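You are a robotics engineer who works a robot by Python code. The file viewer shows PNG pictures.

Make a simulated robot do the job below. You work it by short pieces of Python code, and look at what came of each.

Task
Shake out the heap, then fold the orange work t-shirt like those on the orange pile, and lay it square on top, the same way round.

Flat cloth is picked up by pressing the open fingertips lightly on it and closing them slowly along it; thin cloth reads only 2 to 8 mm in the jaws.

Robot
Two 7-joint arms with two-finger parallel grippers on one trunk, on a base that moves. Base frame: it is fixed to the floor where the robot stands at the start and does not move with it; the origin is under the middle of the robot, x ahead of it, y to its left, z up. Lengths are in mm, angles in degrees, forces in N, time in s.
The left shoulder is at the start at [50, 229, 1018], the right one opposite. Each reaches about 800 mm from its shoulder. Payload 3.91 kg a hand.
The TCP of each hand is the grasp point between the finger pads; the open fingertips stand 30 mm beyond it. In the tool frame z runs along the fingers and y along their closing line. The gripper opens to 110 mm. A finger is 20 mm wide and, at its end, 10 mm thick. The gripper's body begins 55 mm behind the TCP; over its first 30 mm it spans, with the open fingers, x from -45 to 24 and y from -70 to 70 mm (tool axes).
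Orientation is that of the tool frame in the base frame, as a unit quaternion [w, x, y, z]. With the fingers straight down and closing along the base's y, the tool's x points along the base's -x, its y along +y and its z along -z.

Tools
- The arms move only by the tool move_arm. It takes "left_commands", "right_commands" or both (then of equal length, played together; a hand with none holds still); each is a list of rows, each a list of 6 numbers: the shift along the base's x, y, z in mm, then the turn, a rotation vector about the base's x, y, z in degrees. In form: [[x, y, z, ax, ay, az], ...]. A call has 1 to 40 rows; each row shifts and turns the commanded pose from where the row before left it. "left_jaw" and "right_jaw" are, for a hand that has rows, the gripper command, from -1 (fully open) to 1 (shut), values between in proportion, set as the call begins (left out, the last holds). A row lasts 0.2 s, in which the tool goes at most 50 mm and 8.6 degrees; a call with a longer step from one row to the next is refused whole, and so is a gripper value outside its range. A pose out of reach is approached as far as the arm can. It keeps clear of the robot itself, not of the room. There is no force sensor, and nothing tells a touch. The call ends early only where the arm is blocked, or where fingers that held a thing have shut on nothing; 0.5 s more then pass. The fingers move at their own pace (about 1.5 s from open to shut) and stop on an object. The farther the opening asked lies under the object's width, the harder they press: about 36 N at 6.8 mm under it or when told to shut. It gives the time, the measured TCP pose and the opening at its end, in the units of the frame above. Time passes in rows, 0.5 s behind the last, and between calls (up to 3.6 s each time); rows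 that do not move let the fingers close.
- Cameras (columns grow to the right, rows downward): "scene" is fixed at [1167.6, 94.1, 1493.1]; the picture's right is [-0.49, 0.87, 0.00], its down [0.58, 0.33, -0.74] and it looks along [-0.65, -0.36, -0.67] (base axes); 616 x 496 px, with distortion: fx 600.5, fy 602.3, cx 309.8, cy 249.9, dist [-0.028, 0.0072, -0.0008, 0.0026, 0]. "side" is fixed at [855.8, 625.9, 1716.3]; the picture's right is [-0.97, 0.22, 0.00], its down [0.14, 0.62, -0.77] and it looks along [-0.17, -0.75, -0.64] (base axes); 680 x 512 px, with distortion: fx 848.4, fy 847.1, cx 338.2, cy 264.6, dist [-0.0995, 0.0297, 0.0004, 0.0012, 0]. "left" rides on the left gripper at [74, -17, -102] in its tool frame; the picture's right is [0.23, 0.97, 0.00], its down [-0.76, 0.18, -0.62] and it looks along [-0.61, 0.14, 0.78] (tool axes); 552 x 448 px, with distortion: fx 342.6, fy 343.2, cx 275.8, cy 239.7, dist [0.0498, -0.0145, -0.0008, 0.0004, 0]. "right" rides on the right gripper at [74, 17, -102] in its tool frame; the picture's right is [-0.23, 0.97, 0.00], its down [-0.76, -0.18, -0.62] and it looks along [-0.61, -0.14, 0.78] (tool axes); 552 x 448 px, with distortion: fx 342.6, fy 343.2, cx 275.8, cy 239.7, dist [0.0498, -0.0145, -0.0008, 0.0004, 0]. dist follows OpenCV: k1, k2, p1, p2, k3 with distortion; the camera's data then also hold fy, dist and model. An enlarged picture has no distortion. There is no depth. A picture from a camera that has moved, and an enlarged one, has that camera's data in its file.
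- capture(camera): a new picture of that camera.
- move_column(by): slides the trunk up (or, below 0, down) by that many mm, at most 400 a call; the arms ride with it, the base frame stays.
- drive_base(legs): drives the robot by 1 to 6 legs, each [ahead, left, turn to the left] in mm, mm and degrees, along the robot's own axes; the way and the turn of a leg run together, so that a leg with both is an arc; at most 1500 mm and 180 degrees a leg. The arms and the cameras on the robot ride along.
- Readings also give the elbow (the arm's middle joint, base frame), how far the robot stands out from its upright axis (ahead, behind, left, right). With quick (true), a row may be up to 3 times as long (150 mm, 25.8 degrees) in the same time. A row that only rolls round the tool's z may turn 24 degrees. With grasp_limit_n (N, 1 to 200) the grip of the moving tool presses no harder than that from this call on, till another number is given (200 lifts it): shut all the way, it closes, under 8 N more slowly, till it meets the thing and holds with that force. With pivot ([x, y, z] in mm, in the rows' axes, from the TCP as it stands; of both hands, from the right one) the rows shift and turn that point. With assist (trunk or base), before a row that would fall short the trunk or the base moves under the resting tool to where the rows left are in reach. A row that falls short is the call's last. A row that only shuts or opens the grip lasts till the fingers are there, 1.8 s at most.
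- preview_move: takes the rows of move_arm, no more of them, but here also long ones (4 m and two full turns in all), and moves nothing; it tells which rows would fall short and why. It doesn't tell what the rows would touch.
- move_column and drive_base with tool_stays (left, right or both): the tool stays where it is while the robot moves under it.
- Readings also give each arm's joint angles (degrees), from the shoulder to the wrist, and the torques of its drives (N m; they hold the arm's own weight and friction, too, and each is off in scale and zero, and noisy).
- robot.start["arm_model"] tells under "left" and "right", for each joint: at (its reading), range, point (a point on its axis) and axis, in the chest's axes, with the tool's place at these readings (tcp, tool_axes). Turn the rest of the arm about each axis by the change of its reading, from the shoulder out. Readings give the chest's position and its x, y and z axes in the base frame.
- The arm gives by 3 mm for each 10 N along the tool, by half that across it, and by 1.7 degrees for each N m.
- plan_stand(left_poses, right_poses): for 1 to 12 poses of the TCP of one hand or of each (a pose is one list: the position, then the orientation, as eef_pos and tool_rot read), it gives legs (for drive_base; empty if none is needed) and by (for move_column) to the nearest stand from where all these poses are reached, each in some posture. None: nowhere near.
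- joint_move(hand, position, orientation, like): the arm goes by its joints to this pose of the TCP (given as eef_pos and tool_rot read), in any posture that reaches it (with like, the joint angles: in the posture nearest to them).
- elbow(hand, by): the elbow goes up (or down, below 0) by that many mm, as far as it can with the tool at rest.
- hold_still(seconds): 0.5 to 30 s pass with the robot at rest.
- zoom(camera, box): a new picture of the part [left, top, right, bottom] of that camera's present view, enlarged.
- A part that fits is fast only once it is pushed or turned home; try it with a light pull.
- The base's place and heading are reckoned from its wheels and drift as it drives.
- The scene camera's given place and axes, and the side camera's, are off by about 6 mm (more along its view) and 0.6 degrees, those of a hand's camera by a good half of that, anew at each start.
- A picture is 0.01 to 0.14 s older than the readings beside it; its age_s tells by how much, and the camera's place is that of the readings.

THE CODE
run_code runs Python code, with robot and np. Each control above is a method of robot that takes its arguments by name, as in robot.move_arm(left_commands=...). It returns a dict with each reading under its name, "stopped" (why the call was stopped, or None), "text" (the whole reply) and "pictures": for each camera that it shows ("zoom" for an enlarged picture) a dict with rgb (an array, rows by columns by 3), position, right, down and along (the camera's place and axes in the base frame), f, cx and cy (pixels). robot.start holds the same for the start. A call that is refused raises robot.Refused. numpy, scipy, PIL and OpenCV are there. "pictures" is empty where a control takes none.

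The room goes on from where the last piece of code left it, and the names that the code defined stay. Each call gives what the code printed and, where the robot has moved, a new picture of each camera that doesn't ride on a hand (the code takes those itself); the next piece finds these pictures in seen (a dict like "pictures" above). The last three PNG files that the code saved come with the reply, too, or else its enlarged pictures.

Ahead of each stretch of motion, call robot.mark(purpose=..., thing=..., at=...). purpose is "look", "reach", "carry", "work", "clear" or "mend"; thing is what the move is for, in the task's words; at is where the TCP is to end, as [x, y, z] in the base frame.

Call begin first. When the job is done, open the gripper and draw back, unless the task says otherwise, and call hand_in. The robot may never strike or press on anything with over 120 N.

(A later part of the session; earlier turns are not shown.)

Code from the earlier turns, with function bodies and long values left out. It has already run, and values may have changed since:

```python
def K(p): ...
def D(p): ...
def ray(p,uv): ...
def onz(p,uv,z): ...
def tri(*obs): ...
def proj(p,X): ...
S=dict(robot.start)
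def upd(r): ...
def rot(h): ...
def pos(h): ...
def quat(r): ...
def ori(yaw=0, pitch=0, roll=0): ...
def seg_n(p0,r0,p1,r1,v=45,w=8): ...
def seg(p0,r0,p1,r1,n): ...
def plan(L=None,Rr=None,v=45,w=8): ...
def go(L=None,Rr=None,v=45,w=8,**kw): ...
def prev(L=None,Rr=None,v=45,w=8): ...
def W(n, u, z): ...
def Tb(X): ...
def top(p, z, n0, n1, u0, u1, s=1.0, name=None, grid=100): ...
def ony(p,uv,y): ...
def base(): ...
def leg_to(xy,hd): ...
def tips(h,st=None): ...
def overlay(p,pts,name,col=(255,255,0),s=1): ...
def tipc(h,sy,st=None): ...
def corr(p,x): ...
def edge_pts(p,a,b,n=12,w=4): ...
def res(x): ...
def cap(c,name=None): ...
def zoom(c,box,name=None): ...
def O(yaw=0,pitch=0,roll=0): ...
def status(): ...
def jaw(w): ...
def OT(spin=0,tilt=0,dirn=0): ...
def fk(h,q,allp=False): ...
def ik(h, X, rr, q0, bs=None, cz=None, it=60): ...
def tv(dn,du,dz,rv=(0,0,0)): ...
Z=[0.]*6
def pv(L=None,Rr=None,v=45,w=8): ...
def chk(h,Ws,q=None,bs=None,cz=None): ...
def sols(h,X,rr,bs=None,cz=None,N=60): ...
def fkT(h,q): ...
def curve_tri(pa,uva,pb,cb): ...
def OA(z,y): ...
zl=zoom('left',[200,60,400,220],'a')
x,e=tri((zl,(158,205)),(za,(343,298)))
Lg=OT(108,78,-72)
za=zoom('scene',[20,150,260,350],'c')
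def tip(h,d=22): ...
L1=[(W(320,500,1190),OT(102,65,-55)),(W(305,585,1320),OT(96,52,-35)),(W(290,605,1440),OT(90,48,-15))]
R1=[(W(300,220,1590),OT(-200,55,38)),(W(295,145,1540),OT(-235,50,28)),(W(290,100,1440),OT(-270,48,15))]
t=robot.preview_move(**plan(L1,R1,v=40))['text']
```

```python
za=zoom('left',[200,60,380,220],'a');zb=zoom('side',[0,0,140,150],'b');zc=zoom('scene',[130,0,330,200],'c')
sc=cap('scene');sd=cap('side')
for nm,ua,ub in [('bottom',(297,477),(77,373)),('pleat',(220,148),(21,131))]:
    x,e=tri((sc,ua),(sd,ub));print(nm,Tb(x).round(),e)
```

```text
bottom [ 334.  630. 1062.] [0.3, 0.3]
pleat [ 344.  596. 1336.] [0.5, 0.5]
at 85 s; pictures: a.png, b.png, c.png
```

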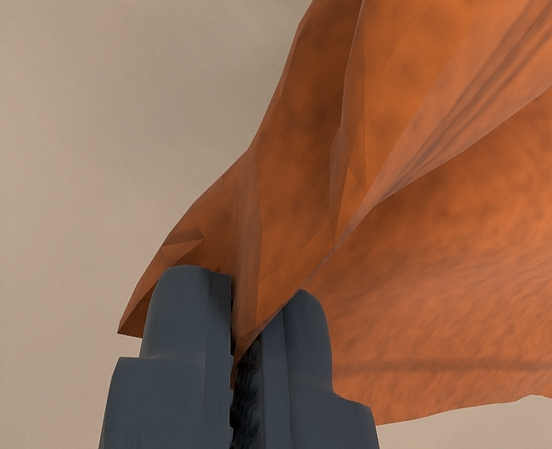

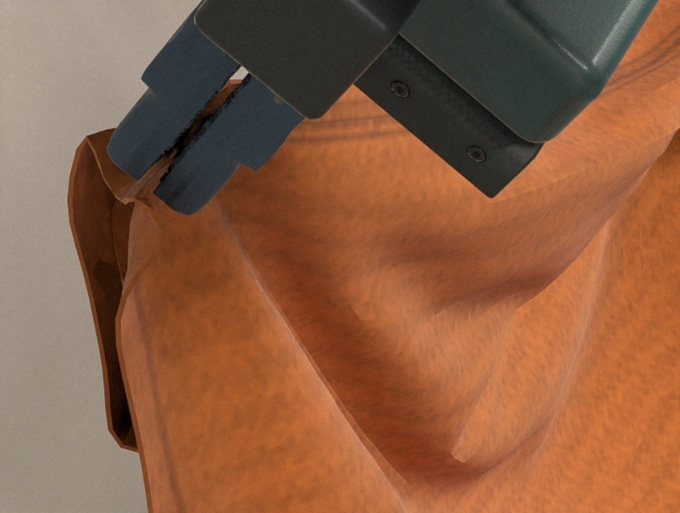

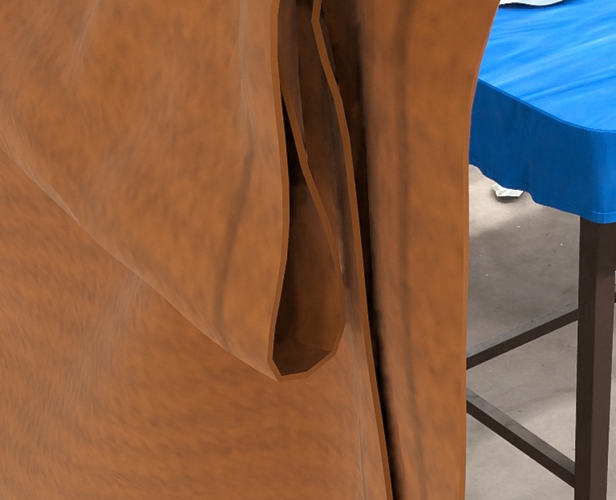

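```python
sh=[tv(20,0,70),Z,tv(-40,0,-140),Z,tv(40,0,140),Z,tv(-40,0,-140),Z,tv(40,0,140),Z,tv(-40,0,-140),Z,tv(20,0,70),Z]
robot.mark(purpose='work',thing='shake out the t-shirt',at=pos('left').tolist())
upd(robot.move_arm(left_commands=sh,right_commands=sh,quick=True));status()
za=zoom('left',[200,60,380,220],'a');zb=zoom('side',[0,0,140,150],'b');pr=cap('right','c')
```

```text
left nuz [289.4, 604.3, 1440.4] z [0.72, -0.19, -0.67] y [-0.69, -0.08, -0.72] grip 2.7 q [144.9, 48.2, -114.8, 86.3, -73.8, 65.3, -52.7] elb [-80.0, 794.0, 1453.0]
right nuz [290.0, 100.5, 1439.8] z [0.72, 0.19, -0.67] y [-0.69, 0.09, -0.72] grip 4.0 q [122.8, 48.0, -82.4, 85.8, -90.3, 79.5, 131.0] elb [-35.0, -101.0, 1400.0]
base nu [-264.9  345.9] yaw -0.5 chest z 1277.5 t 89.4 out [590.0, 300.0, 520.0, 510.0]
at 92 s; pictures: scene, side, a.png, b.png, c.png
```

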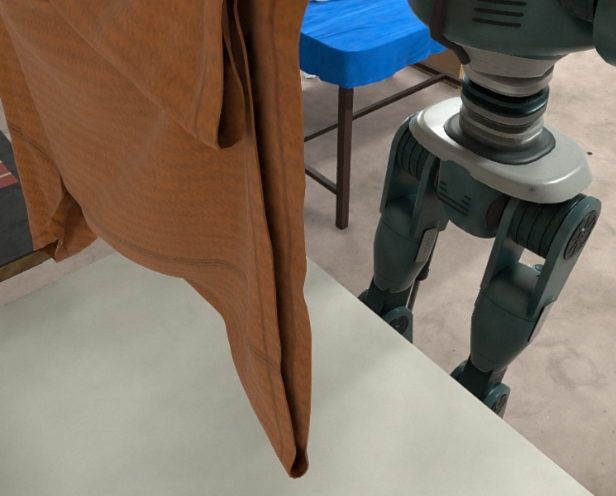

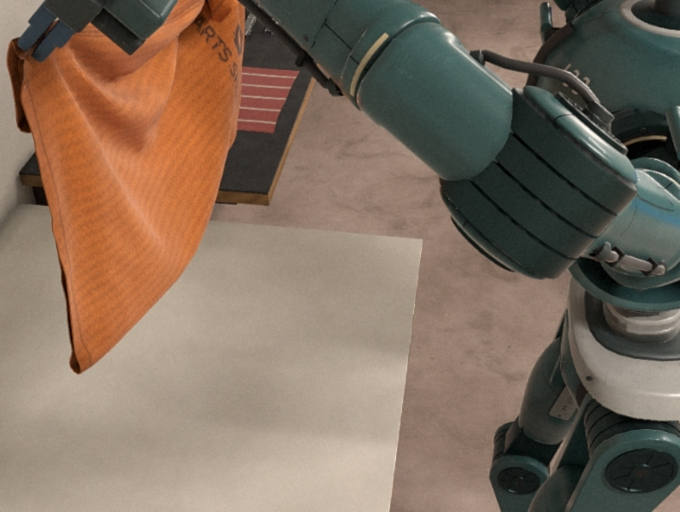

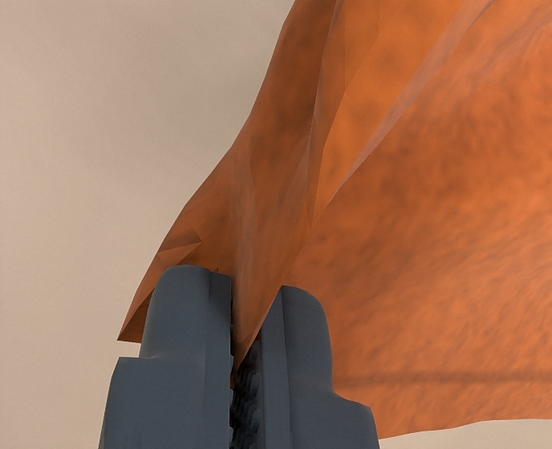

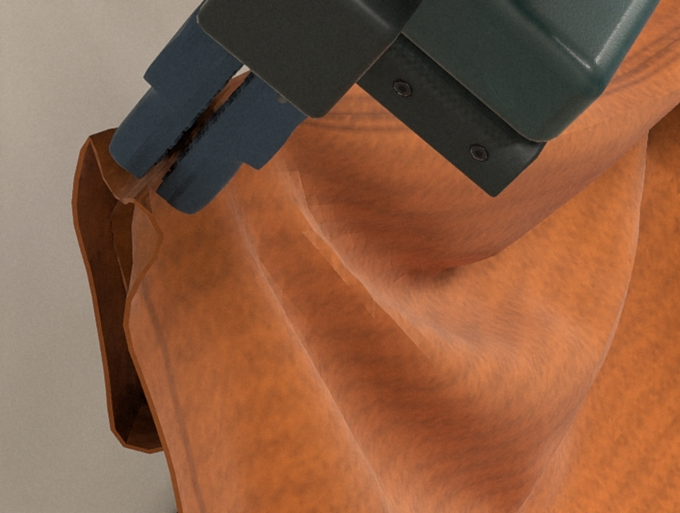

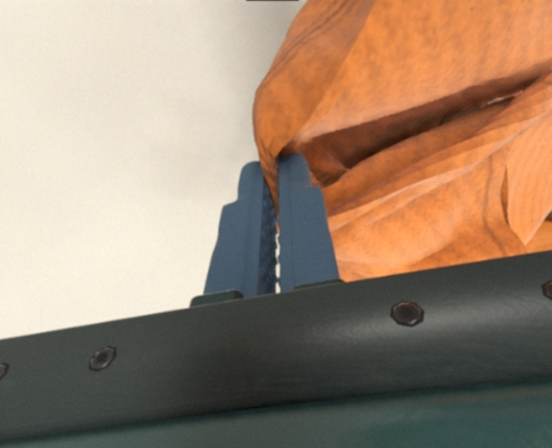

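```python
tl,tr=W(*tip('left')),W(*tip('right'))
line=[tl+(tr-tl)*s for s in np.linspace(0,1,21)]
zb=zoom('side',[0,0,280,260]);overlay(zb,line,'a')
pl=cap('left');overlay(pl,line[:8],'b')
zc=zoom('scene',[0,130,330,490],'c')
sc=cap('scene');sd=cap('side')
for nm,ua,ub in [('bottom',(297,477),(77,373))]:
    x,e=tri((sc,ua),(sd,ub));print(nm,Tb(x).round(),e)
print(S['left_joint torques'],S['right_joint torques'])
```

```text
bottom [ 334.  630. 1062.] [0.3, 0.3]
[11.67, -3.2, 7.85, -4.57, -0.28, -0.75, -0.12] [11.85, -1.92, 6.25, -2.28, -0.4, -0.57, 0.0]
at 94 s; pictures: a.png, b.png, c.png
```

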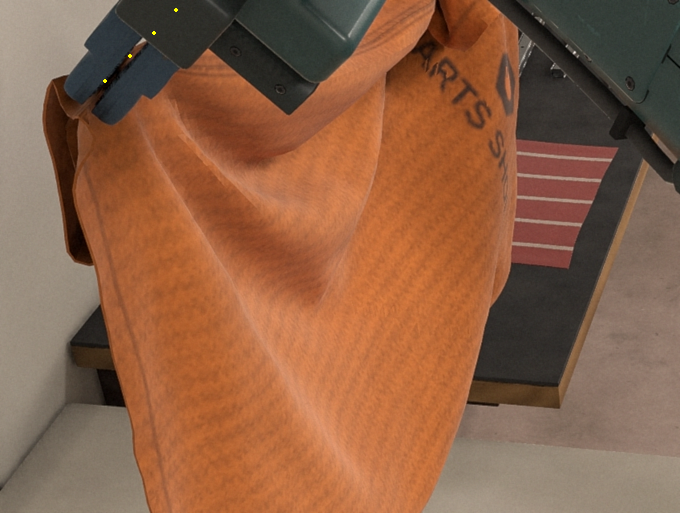

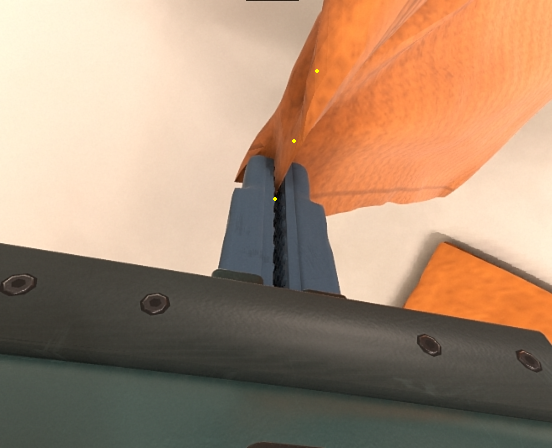

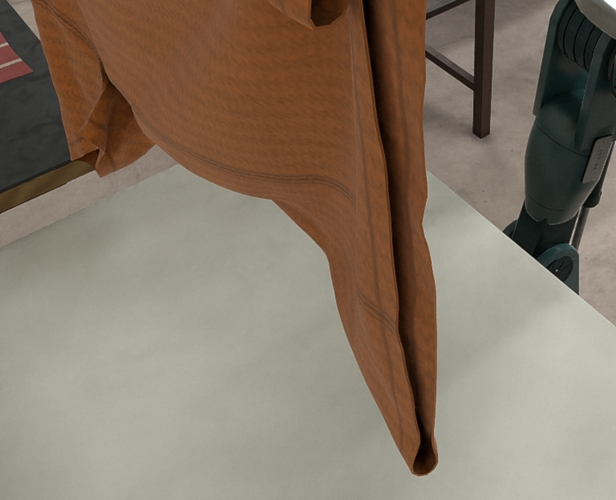

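```python
L1=[(W(520,622,1400),OT(90,72,-5))];R1=[(W(520,92,1400),OT(-270,72,5))]
L2=[(W(280,622,1170),OT(90,45,-5)),(W(60,622,985),OT(90,22,-5)),(W(-45,622,905),OT(90,10,-5)),(W(-60,622,850),OT(90,10,-5))]
R2=[(W(280,92,1170),OT(-270,45,5)),(W(60,92,985),OT(-270,22,5)),(W(-35,92,925),OT(-270,10,5)),(W(-45,92,850),OT(-270,10,5))]
chk('left',L1+L2);chk('right',R1+R2)
t=robot.preview_move(**plan(L1+L2,R1+R2,v=40))['text'];print(t)
if t.startswith('every'):
    robot.mark(purpose='carry',thing='lay the t-shirt out face down on the table',at=L1[-1][0].tolist())
    go(L1,R1,v=30);status();print(np.linalg.norm(tip('left')-tip('right')));print(S['left_joint torques'],S['right_joint torques'])
    pl=cap('left','a');pr=cap('right','b')
```

```text
left [ 520.  622. 1400.] [ 116.   26. -113.   41.  -83.   30.  -68.] err 0.2 elb [  50.  689. 1397.]
left [ 280.  622. 1170.] [ 132.   58. -136.  114. -116.   44.  -21.] err 0.0 elb [ -69.  828. 1384.]
left [ 60. 622. 985.] [ 111.   77. -144.  141. -138.   57.  -11.] err 2.0 elb [-126.  872. 1292.]
left [-45. 622. 905.] [  87.   76. -144.  141. -151.   57.   -3.] err 6.1 elb [-123.  871. 1257.]
left [-60. 622. 850.] [  38.   76. -103.  134. -161.   58.   -6.] err 0.5 elb [-155.  870. 1200.]
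right [ 520.   92. 1400.] [ 106.   23.  -86.   40. -107.   39.  114.] err 0.2 elb [  63.   11. 1362.]
right [ 280.   92. 1170.] [ 100.   61.  -97.  114. -121.   61.  152.] err 0.0 elb [ -52. -146. 1305.]
right [ 60.  92. 985.] [  81.   74. -112.  141. -137.   66.  168.] err 2.4 elb [-120. -178. 1255.]
right [-35.  92. 925.] [  62.   74. -110.  141. -141.   66.  169.] err 15.0 elb [-133. -178. 1224.]
right [-45.  92. 850.] [  29.   70.  -88.  133. -157.   64.  169.] err 0.3 elb [-160. -169. 1169.]
every row is in reach
left nuz [520.6, 622.0, 1398.9] z [0.95, -0.09, -0.31] y [-0.32, -0.06, -0.95] grip 2.7 q [115.5, 24.7, -112.6, 39.7, -81.7, 30.0, -69.2] elb [50.0, 687.0, 1396.0]
right nuz [521.1, 92.0, 1399.2] z [0.94, 0.08, -0.32] y [-0.32, 0.05, -0.95] grip 4.0 q [105.8, 22.3, -83.3, 38.0, -107.4, 39.2, 111.3] elb [63.0, 17.0, 1360.0]
base nu [-264.9  345.9] yaw -0.5 chest z 1277.8 t 96.8 out [820.0, 300.0, 410.0, 390.0]
526.2158114596127
[19.15, -0.74, 6.18, -4.47, -0.19, -1.0, -0.11] [17.79, 0.79, 4.58, -1.34, -0.35, -0.89, -0.03]
at 99 s; pictures: scene, side, a.png, b.png
```

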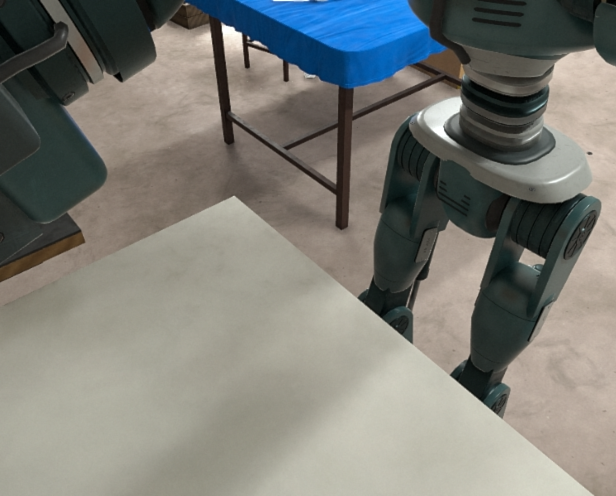

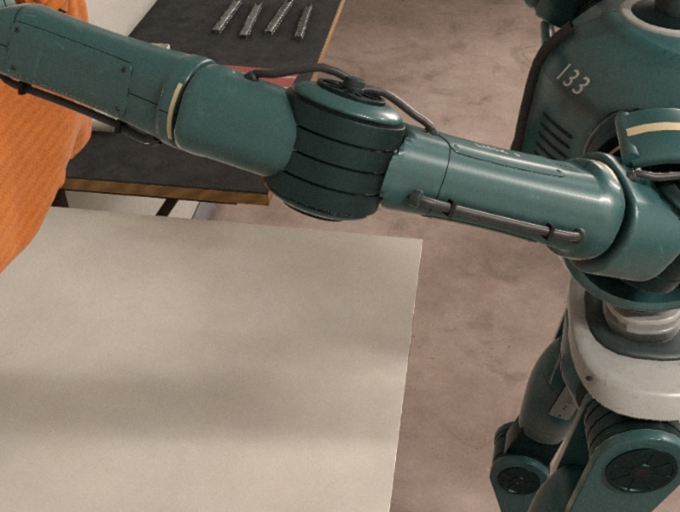

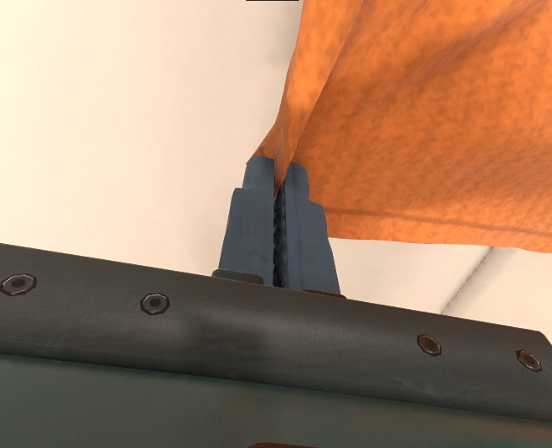

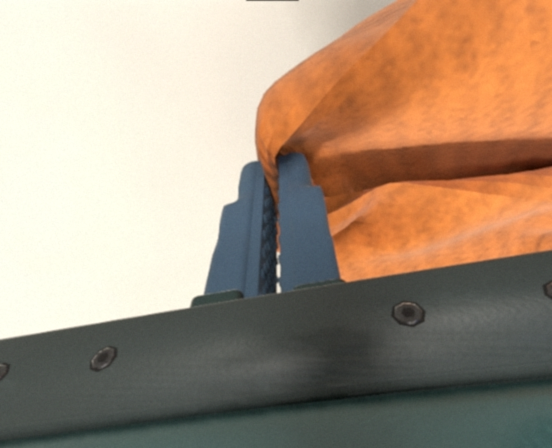

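```python
L2=[(W(270,621,1175),OT(90,35,-5))];R2=[(W(270,93,1175),OT(-262,35,5))]
robot.mark(purpose='carry',thing='lay the t-shirt out face down on the table',at=W(-55,620,850).tolist())
go(L2,R2,v=42);status()
pl=cap('left','a');pr=cap('right','b')
```

```text
left nuz [268.2, 621.3, 1175.4] z [0.57, -0.05, -0.82] y [-0.82, -0.02, -0.57] grip 2.5 q [124.5, 58.6, -123.0, 110.2, -101.5, 56.8, -34.1] elb [-62.0, 831.0, 1368.0]
right nuz [269.4, 92.3, 1176.0] z [0.57, 0.06, -0.82] y [-0.81, -0.11, -0.58] grip 3.8 q [103.8, 58.4, -97.1, 109.6, -107.8, 67.7, 137.6] elb [-46.0, -137.0, 1318.0]
base nu [-264.9  345.9] yaw -0.5 chest z 1277.1 t 101.7 out [570.0, 300.0, 560.0, 550.0]
at 103 s; pictures: scene, side, a.png, b.png
```

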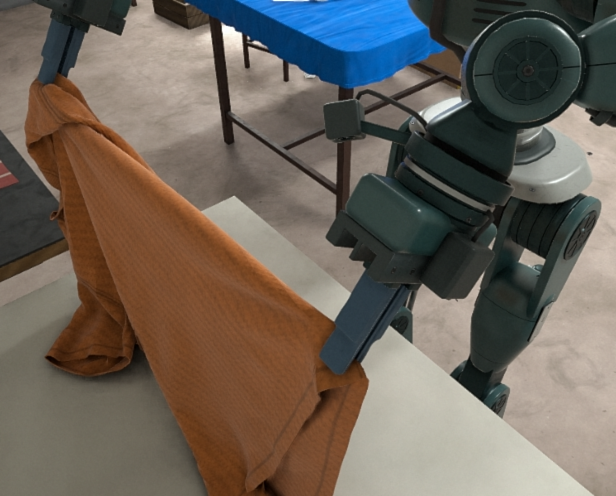

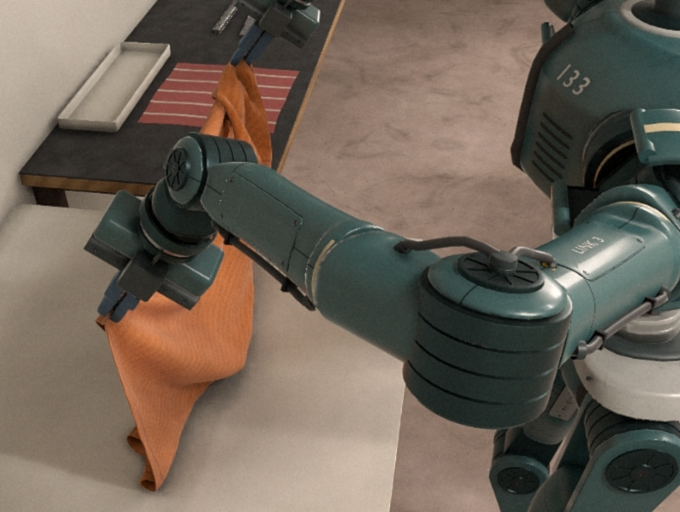

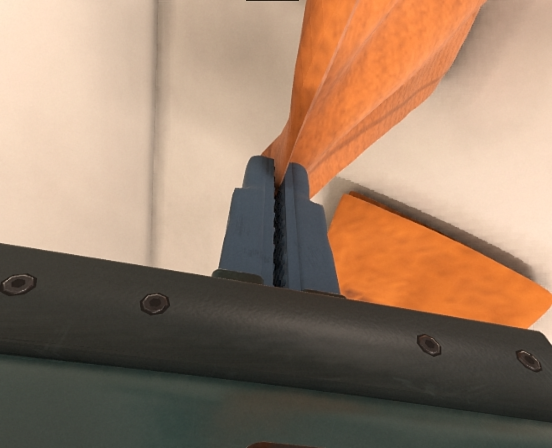

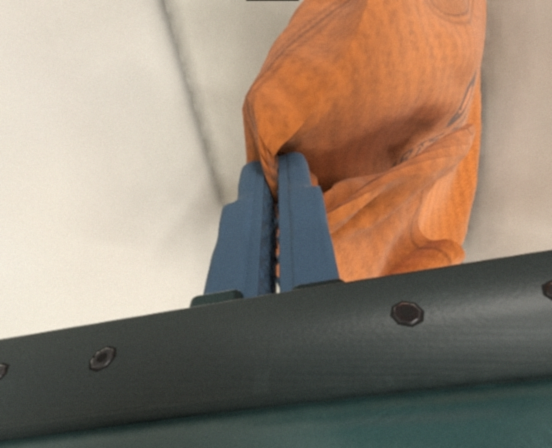

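```python
za=zoom('scene',[0,60,220,400],'a');zb=zoom('scene',[160,280,420,496],'b');zc=zoom('side',[60,290,290,512],'c')
sc=cap('scene');sd=cap('side')
print([Tb(onz(sc,uv,800)).round().tolist() for uv in [(47,358),(85,376),(133,365)]])
print([Tb(onz(sd,uv,800)).round().tolist() for uv in [(150,489),(128,440),(175,440),(215,380)]])
```

```text
[[427.0, 153.0, 800.0], [397.0, 218.0, 800.0], [335.0, 244.0, 800.0]]
[[308.0, 584.0, 800.0], [363.0, 512.0, 800.0], [299.0, 502.0, 800.0], [274.0, 386.0, 800.0]]
at 104 s; pictures: a.png, b.png, c.png
```

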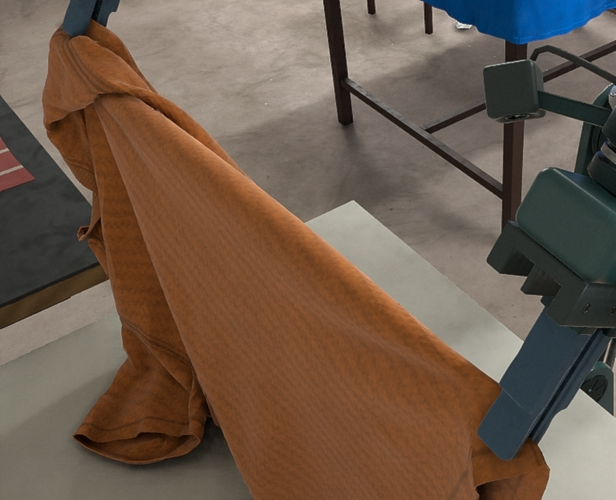

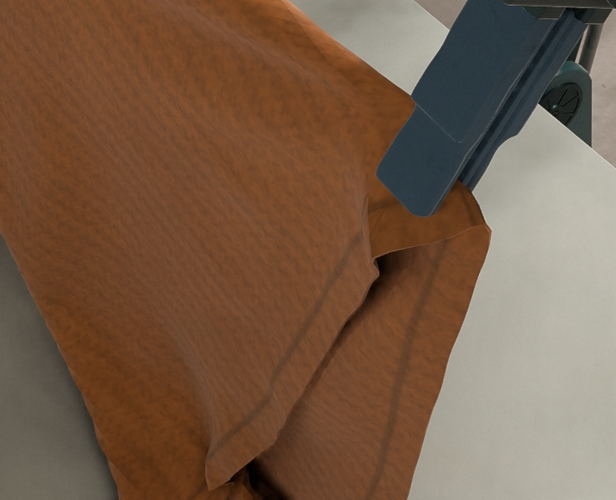

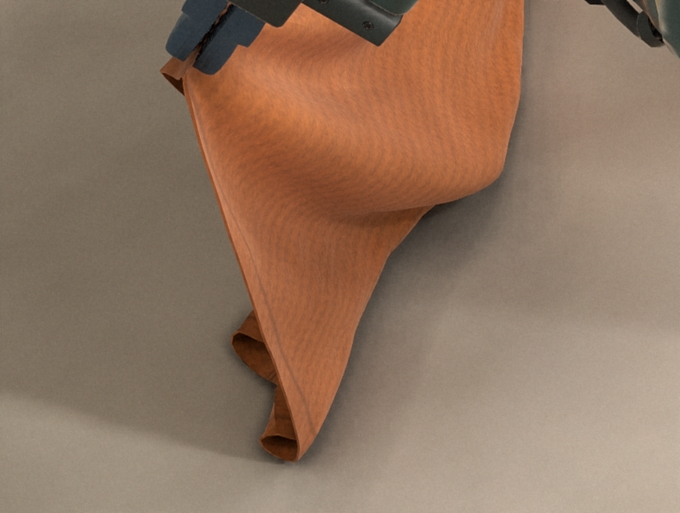

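```python
L2=[(W(70,621,1010),OT(90,8,-5)),(W(-35,621,925),OT(90,0,-5)),(W(-60,621,850),OT(90,0,-5))]
R2=[(W(65,93,1020),OT(-255,8,5)),(W(-35,93,945),OT(-250,0,5)),(W(-40,93,850),OT(-250,0,5))]
chk('left',L2);chk('right',R2)
t=robot.preview_move(**plan(L2,R2,v=40))['text'];print(t)
if t.startswith('every'):
    go(L2,R2,v=[42,36,26]);status()
    pl=cap('left','a');pr=cap('right','b')
    sc=cap('scene');top(sc,800,-150,600,-50,750,1.1,'c')
```

```text
left [  70.  621. 1010.] [ 115.   71. -137.  135. -108.   64.  -24.] err 0.2 elb [ -99.  861. 1314.]
left [-35. 621. 925.] [  97.   73. -144.  140. -128.   60.  -13.] err 0.0 elb [-106.  866. 1274.]
left [-60. 621. 850.] [  80.   65. -144.  132. -145.   52.   -0.] err 0.0 elb [ -72.  848. 1237.]
right [  65.   93. 1020.] [  93.   70. -109.  136. -109.   74.  143.] err 0.3 elb [ -96. -170. 1276.]
right [-35.  93. 945.] [  78.   72. -117.  141. -123.   70.  145.] err 7.4 elb [-111. -174. 1245.]
right [-40.  93. 850.] [  66.   64. -123.  129. -139.   60.  153.] err 0.0 elb [ -85. -155. 1204.]
every row is in reach
left nuz [-59.8, 620.6, 850.2] z [0.0, 0.0, -1.0] y [-1.0, -0.0, -0.0] grip 2.5 q [62.7, 70.1, -123.0, 131.7, -143.4, 58.4, -8.5] elb [-110.0, 861.0, 1212.0]
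right nuz [-39.9, 93.1, 849.9] z [0.0, 0.0, -1.0] y [-0.94, -0.35, -0.0] grip 3.6 q [61.5, 64.9, -117.7, 129.1, -138.9, 60.9, 150.1] elb [-96.0, -156.0, 1199.0]
base nu [-264.9  345.9] yaw -0.5 chest z 1277.4 t 107.3 out [300.0, 300.0, 580.0, 570.0]
at 108 s; pictures: scene, side, a.png, b.png, c.png
```

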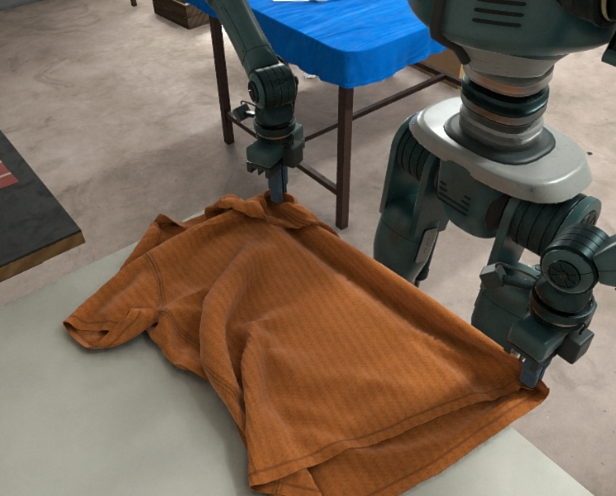

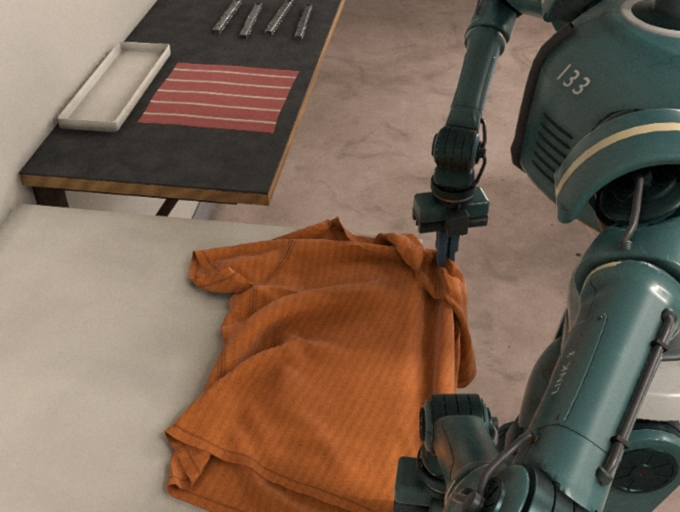

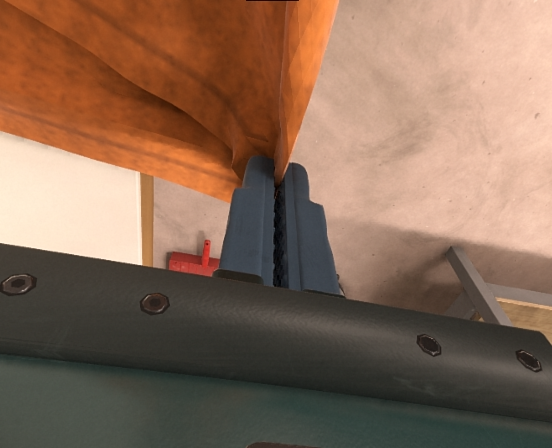

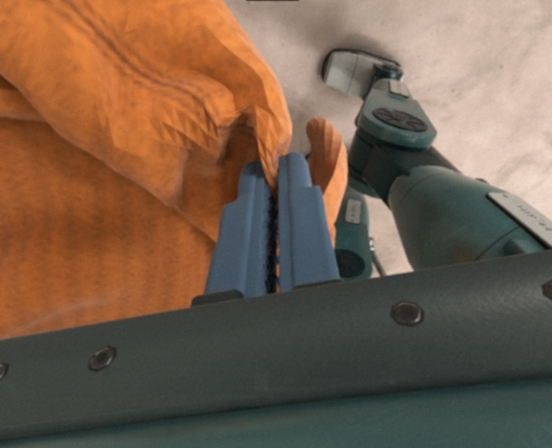

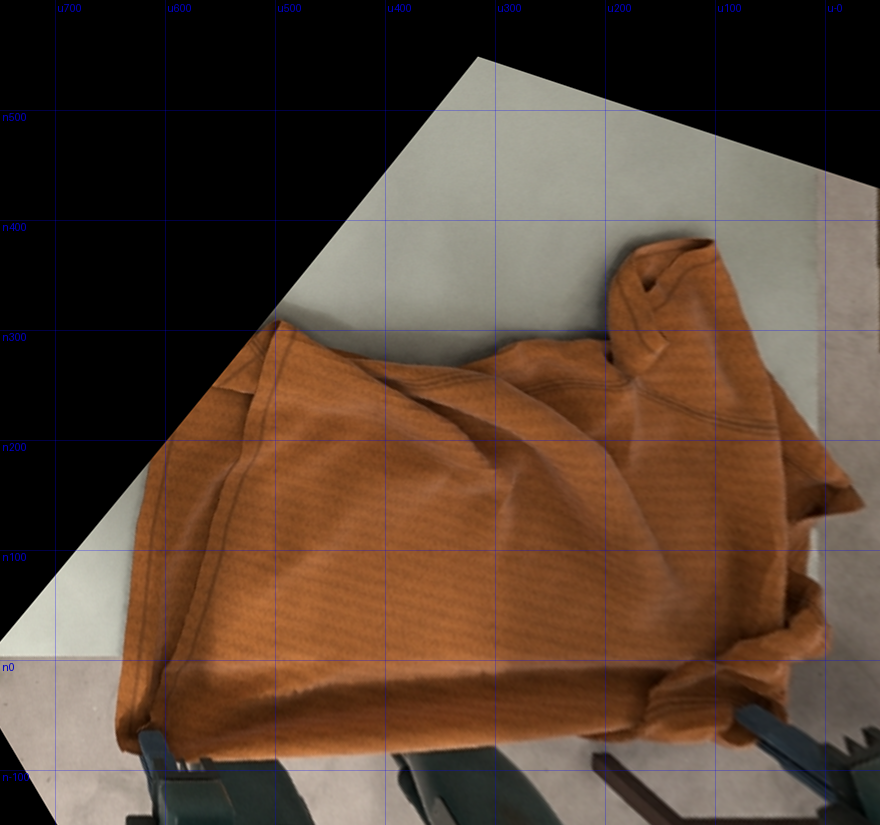

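```python
za=zoom('scene',[130,170,350,290],'a');zb=zoom('side',[280,200,490,400],'b');zc=zoom('side',[150,230,330,512],'c')
```

```text
at 108 s; pictures: a.png, b.png, c.png
```

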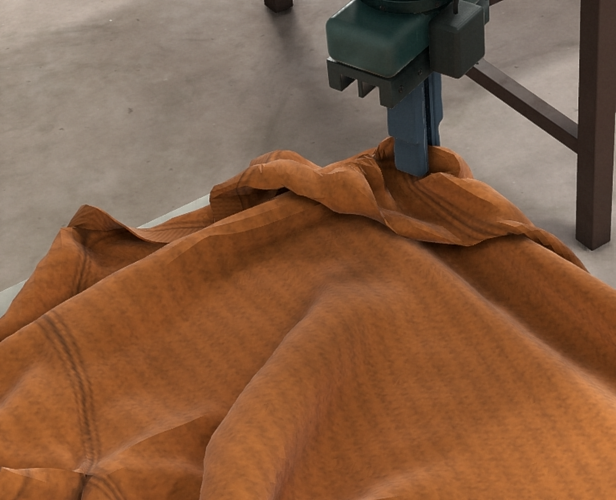

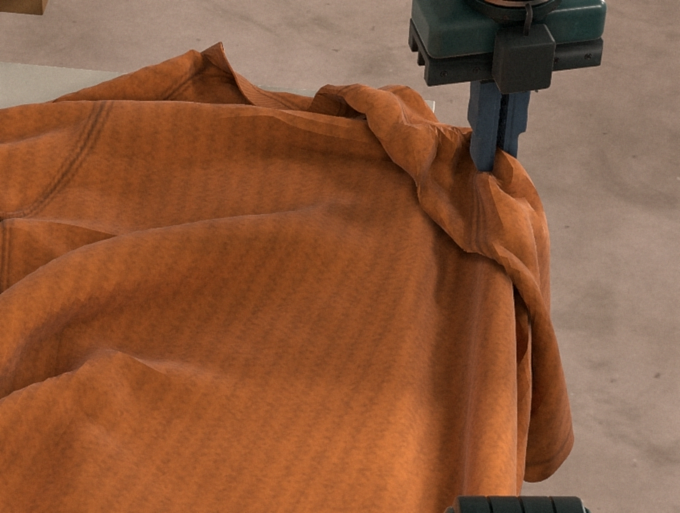

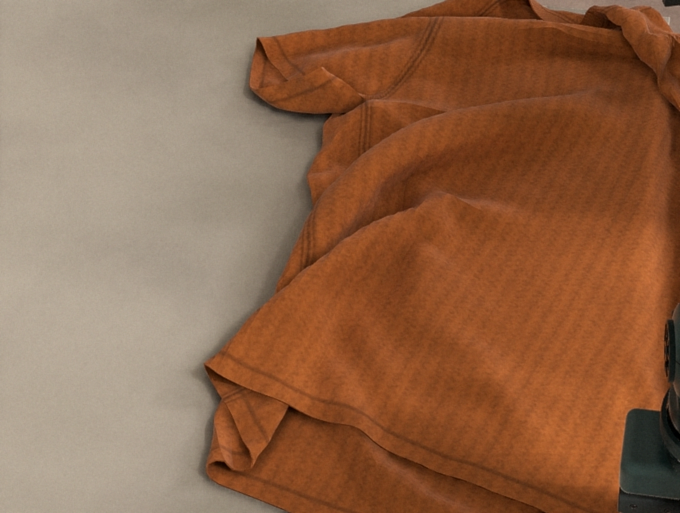

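```python
zd=zoom('scene',[50,220,260,400],'a');ze=zoom('scene',[200,340,400,496],'b');zf=zoom('side',[150,400,300,512],'c')
```

```text
at 108 s; pictures: a.png, b.png, c.png
```

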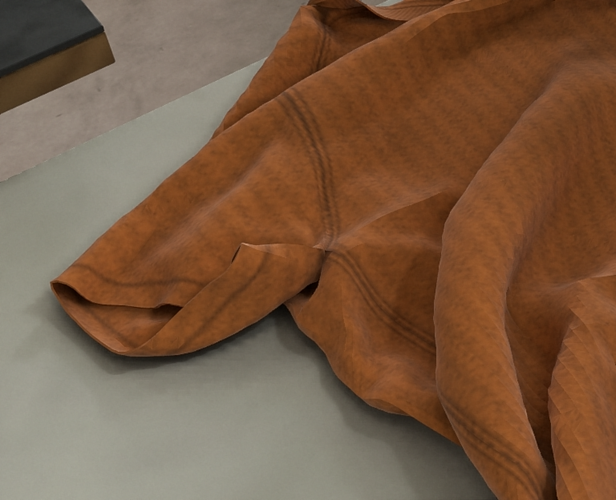

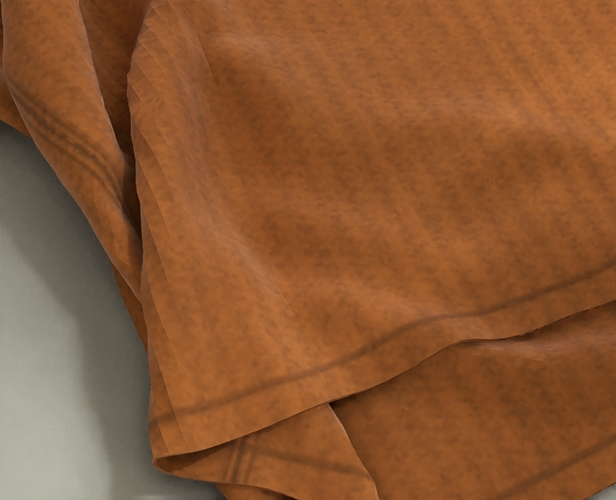

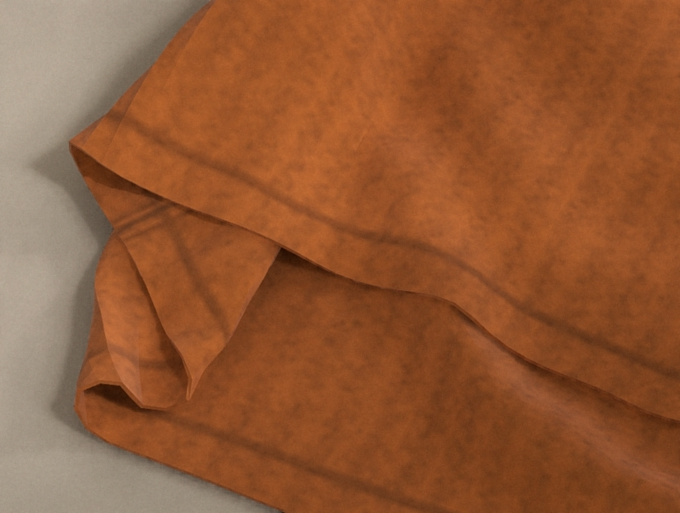

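```python
def TP(n,u,z,rr,d=22): # TCP for a wanted pinch point
    return (W(n,u,z)-rr.apply([0,0,d]),rr)
L1=[TP(40,620,1000,OT(90,5,-5)),TP(190,622,1220,OT(90,25,-5)),TP(290,624,1420,OT(90,45,-5))]
R1=[TP(50,96,1000,OT(-255,30,85)),TP(190,96,1220,OT(-265,55,80)),TP(290,96,1420,OT(-270,70,75))]
chk('left',L1);chk('right',R1)
t=robot.preview_move(**plan(L1,R1,v=42))['text'];print(t)
```

```text
left [  38.  620. 1022.] [  90.   79. -107.  140. -107.   77.  -26.] err 0.0 elb [-130.  874. 1272.]
left [ 181.  623. 1240.] [112.  68. -88. 119. -90.  88. -38.] err 0.1 elb [ -84.  852. 1329.]
left [ 275.  625. 1436.] [123.  52. -81.  89. -95.  88. -51.] err 0.0 elb [ -38.  803. 1394.]
right [  49.   85. 1019.] [  84.   87. -104.  128.  -79.   54.  107.] err 0.0 elb [-183. -192. 1268.]
right [ 187.   78. 1233.] [ 98.  74. -88.  99. -40.  69. 104.] err 0.0 elb [-118. -178. 1293.]
right [ 285.   76. 1428.] [110.  52. -81.  61. -31.  80. 110.] err 0.0 elb [ -26. -117. 1352.]
every row is in reach
at 108 s; pictures: scene, side
```

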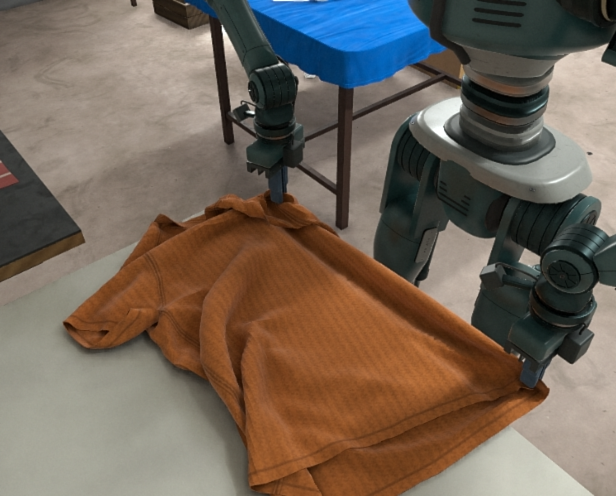

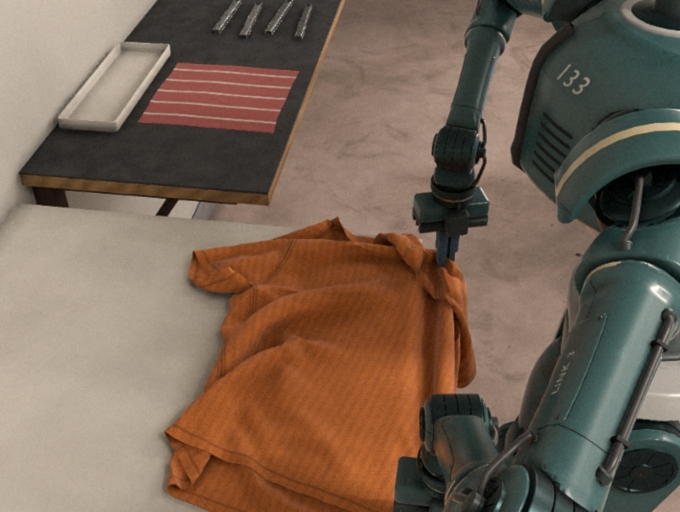

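```python
robot.mark(purpose='mend',thing='lift the t-shirt again and shake out the tucks',at=L1[-1][0].tolist())
go(L1,R1,v=42);status();print(np.linalg.norm(tip('left')-tip('right')))
if min(S['left_grip_width'],S['right_grip_width'])>1:
    sh=[tv(30,0,60),Z,tv(-60,0,-130),Z,tv(60,0,130),Z,tv(-60,0,-130),Z,tv(60,0,130),Z,tv(-30,0,-60),Z]
    upd(robot.move_arm(left_commands=sh,right_commands=sh,quick=True));status()
pl=cap('left','a');pr=cap('right','b')
```

```text
left nuz [275.3, 625.1, 1433.6] z [0.7, -0.06, -0.71] y [-0.71, -0.03, -0.7] grip 2.5 q [122.8, 51.0, -80.7, 88.5, -94.6, 87.9, -51.3] elb [-38.0, 803.0, 1395.0]
right nuz [285.7, 75.5, 1425.5] z [0.24, 0.91, -0.35] y [-0.96, 0.16, -0.24] grip 3.6 q [108.7, 51.4, -78.2, 59.4, -32.3, 81.3, 110.2] elb [-24.0, -113.0, 1349.0]
base nu [-264.9  345.9] yaw -0.5 chest z 1277.9 t 112.9 out [600.0, 300.0, 520.0, 520.0]
528.1492698607699
left nuz [275.0, 625.4, 1434.6] z [0.7, -0.06, -0.71] y [-0.71, -0.02, -0.7] grip 2.5 q [122.5, 50.8, -80.0, 88.5, -95.2, 88.4, -51.5] elb [-37.0, 803.0, 1394.0]
right nuz [285.1, 75.8, 1425.9] z [0.24, 0.91, -0.35] y [-0.96, 0.16, -0.24] grip 3.6 q [108.2, 51.3, -77.1, 59.4, -33.1, 81.5, 110.6] elb [-23.0, -113.0, 1347.0]
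base nu [-264.9  345.9] yaw -0.5 chest z 1276.9 t 120.0 out [600.0, 300.0, 520.0, 520.0]
at 122 s; pictures: scene, side, a.png, b.png
```

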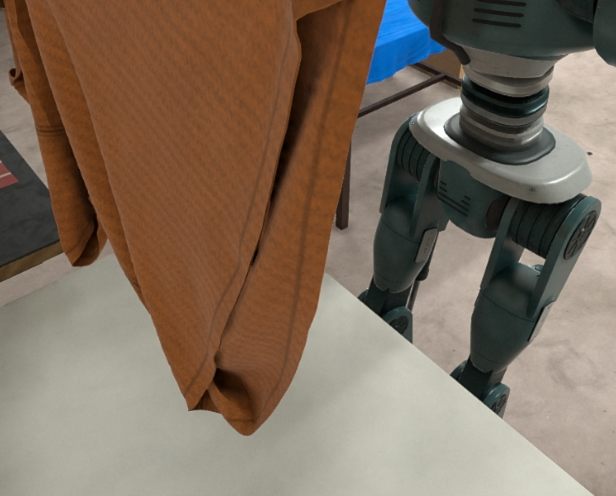

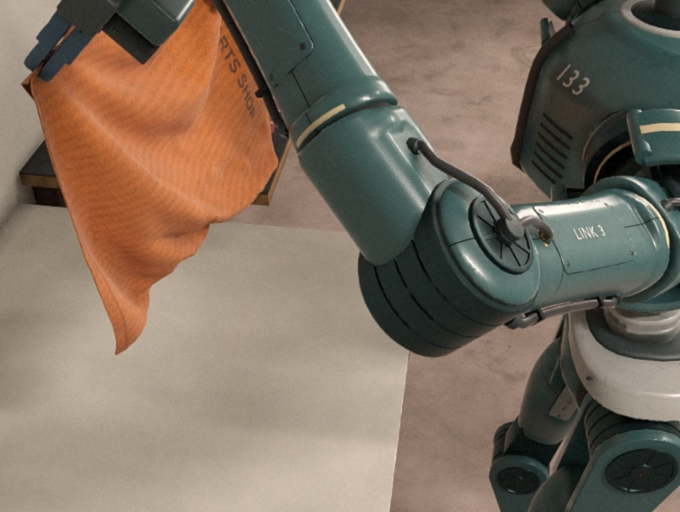

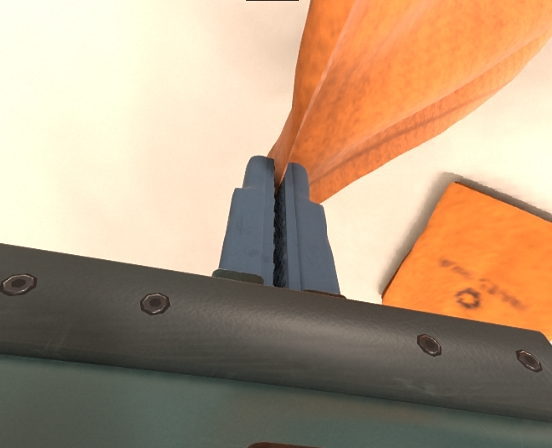

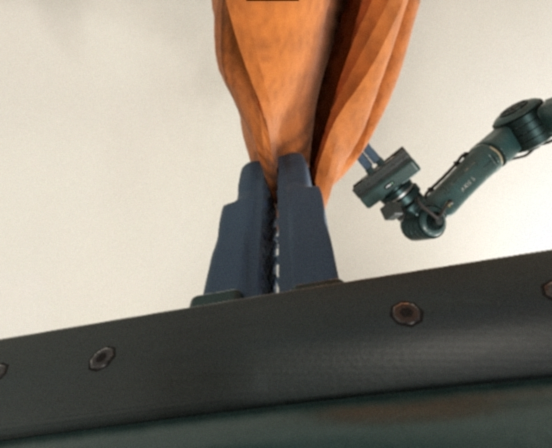

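```python
za=zoom('scene',[150,310,310,450],'a');zb=zoom('side',[0,0,310,370],'b');zc=zoom('scene',[0,0,400,330],'c')
sc=cap('scene');sd=cap('side')
for nm,ua,ub in [('bottom',(247,435),(117,353)),('backtop',(291,8),(23,85))]:
    x,e=tri((sc,ua),(sd,ub));print(nm,Tb(x).round(),e)
print(tip('left'),tip('right'))
```

```text
bottom [ 329.  548. 1010.] [1.1, 1.1]
backtop [ 316.  619. 1398.] [2.8, 2.8]
[ 290.43706524  624.03855971 1419.00400578] [ 290.41401101   95.72189195 1418.26164425]
at 125 s; pictures: a.png, b.png, c.png
```

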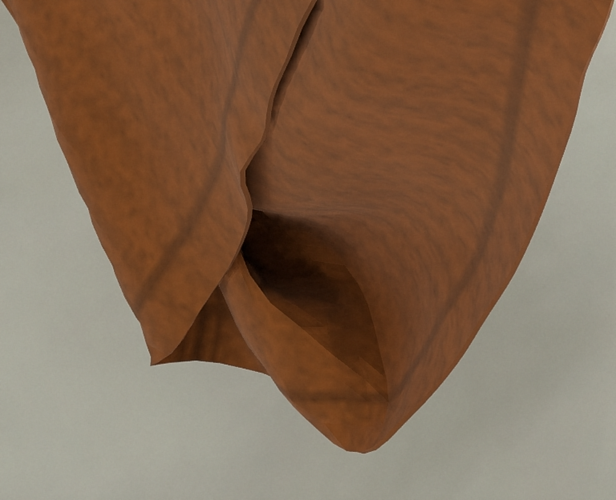

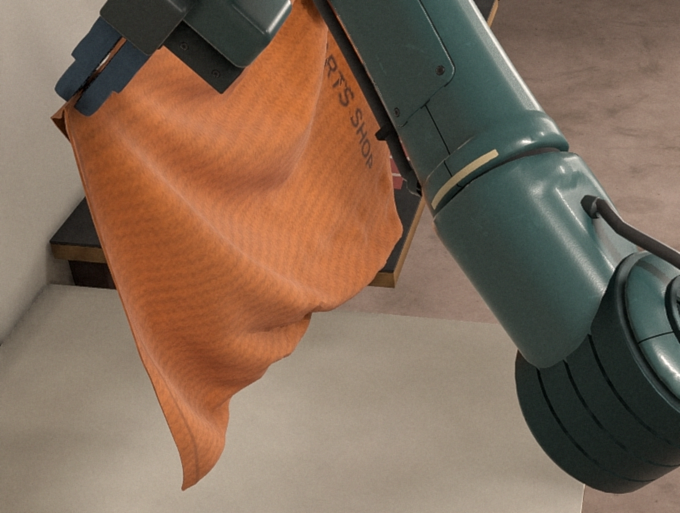

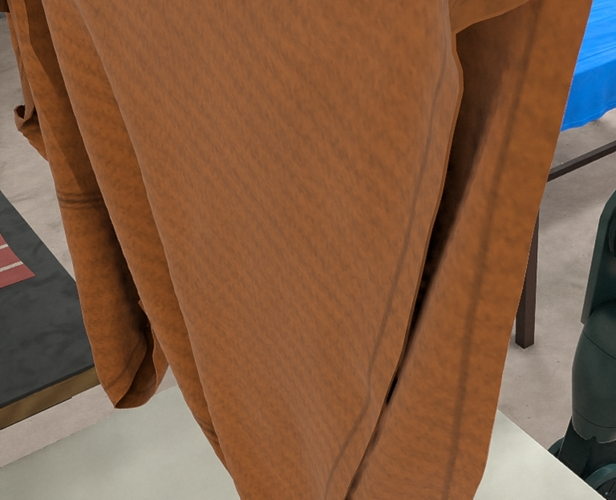

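```python
robot.mark(purpose='mend',thing='pull the caught fold of the t-shirt out of the right grip',at=(pos('right')+np.array(tv(0,-25,0)[:3])).tolist())
print(S['left_joint torques'],S['right_joint torques'])
upd(robot.move_arm(right_commands=[tv(0,-5,0)]*5,grasp_limit_n=10));status();print(np.linalg.norm(tip('left')-tip('right')))
print(S['left_joint torques'],S['right_joint torques'])
pl=cap('left','a');pr=cap('right','b')
```

```text
[13.16, -2.62, 8.14, -3.08, -0.43, -0.49, -0.2] [13.7, -1.73, 6.02, -0.55, 0.8, -0.63, -0.04]
left nuz [274.9, 624.9, 1434.7] z [0.7, -0.06, -0.71] y [-0.71, -0.02, -0.7] grip 2.5 q [122.5, 50.8, -80.0, 88.5, -95.1, 88.4, -51.5] elb [-37.0, 803.0, 1394.0]
right nuz [285.6, 51.1, 1425.7] z [0.24, 0.91, -0.34] y [-0.96, 0.16, -0.24] grip 4.4 q [108.2, 51.4, -76.5, 54.9, -32.8, 85.5, 108.2] elb [-24.0, -113.0, 1347.0]
base nu [-264.9  345.9] yaw -0.5 chest z 1276.9 t 126.6 out [600.0, 300.0, 520.0, 520.0]
552.4453281088471
[12.92, -1.91, 7.63, -3.05, -0.65, -0.37, -0.12] [13.94, -1.85, 5.91, -1.43, 0.74, -0.54, -0.04]
at 127 s; pictures: scene, side, a.png, b.png
```

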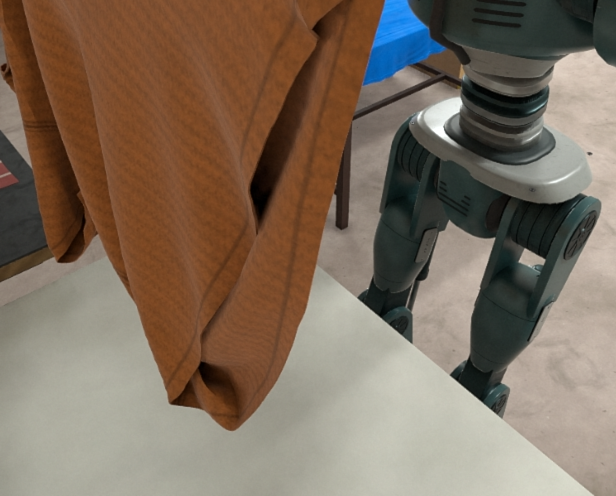

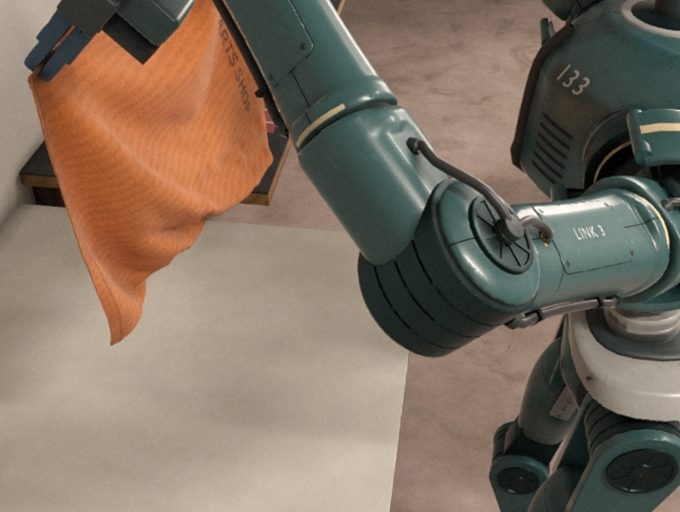

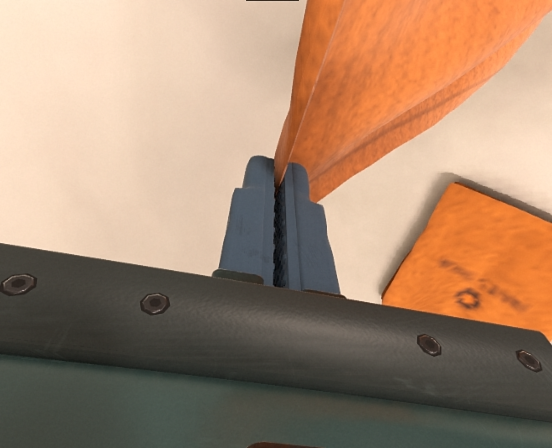

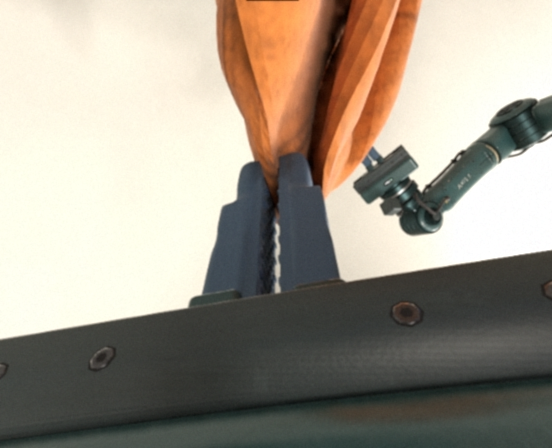

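```python
robot.mark(purpose='mend',thing='pull the caught fold of the t-shirt out of the right grip',at=(pos('right')+np.array(tv(0,-30,0)[:3])).tolist())
upd(robot.move_arm(right_commands=[tv(0,-5,0)]*6));status();print(np.linalg.norm(tip('left')-tip('right')))
print(S['left_joint torques'],S['right_joint torques'])
pl=cap('left','a');pr=cap('right','b')
```

```text
left nuz [274.8, 624.0, 1434.7] z [0.7, -0.06, -0.71] y [-0.71, -0.02, -0.7] grip 2.5 q [122.5, 50.8, -80.0, 88.5, -95.1, 88.3, -51.5] elb [-37.0, 803.0, 1394.0]
right nuz [285.5, 21.9, 1425.3] z [0.24, 0.91, -0.34] y [-0.96, 0.16, -0.24] grip 4.4 q [108.6, 50.7, -76.2, 48.1, -32.9, 91.0, 105.5] elb [-22.0, -111.0, 1349.0]
base nu [-264.9  345.9] yaw -0.5 chest z 1276.9 t 128.8 out [600.0, 300.0, 520.0, 540.0]
580.7124337487487
[12.75, -1.04, 7.6, -3.7, -0.98, -0.03, -0.17] [14.18, -0.72, 5.34, -1.74, 0.56, -0.53, -0.02]
at 129 s; pictures: scene, side, a.png, b.png
```

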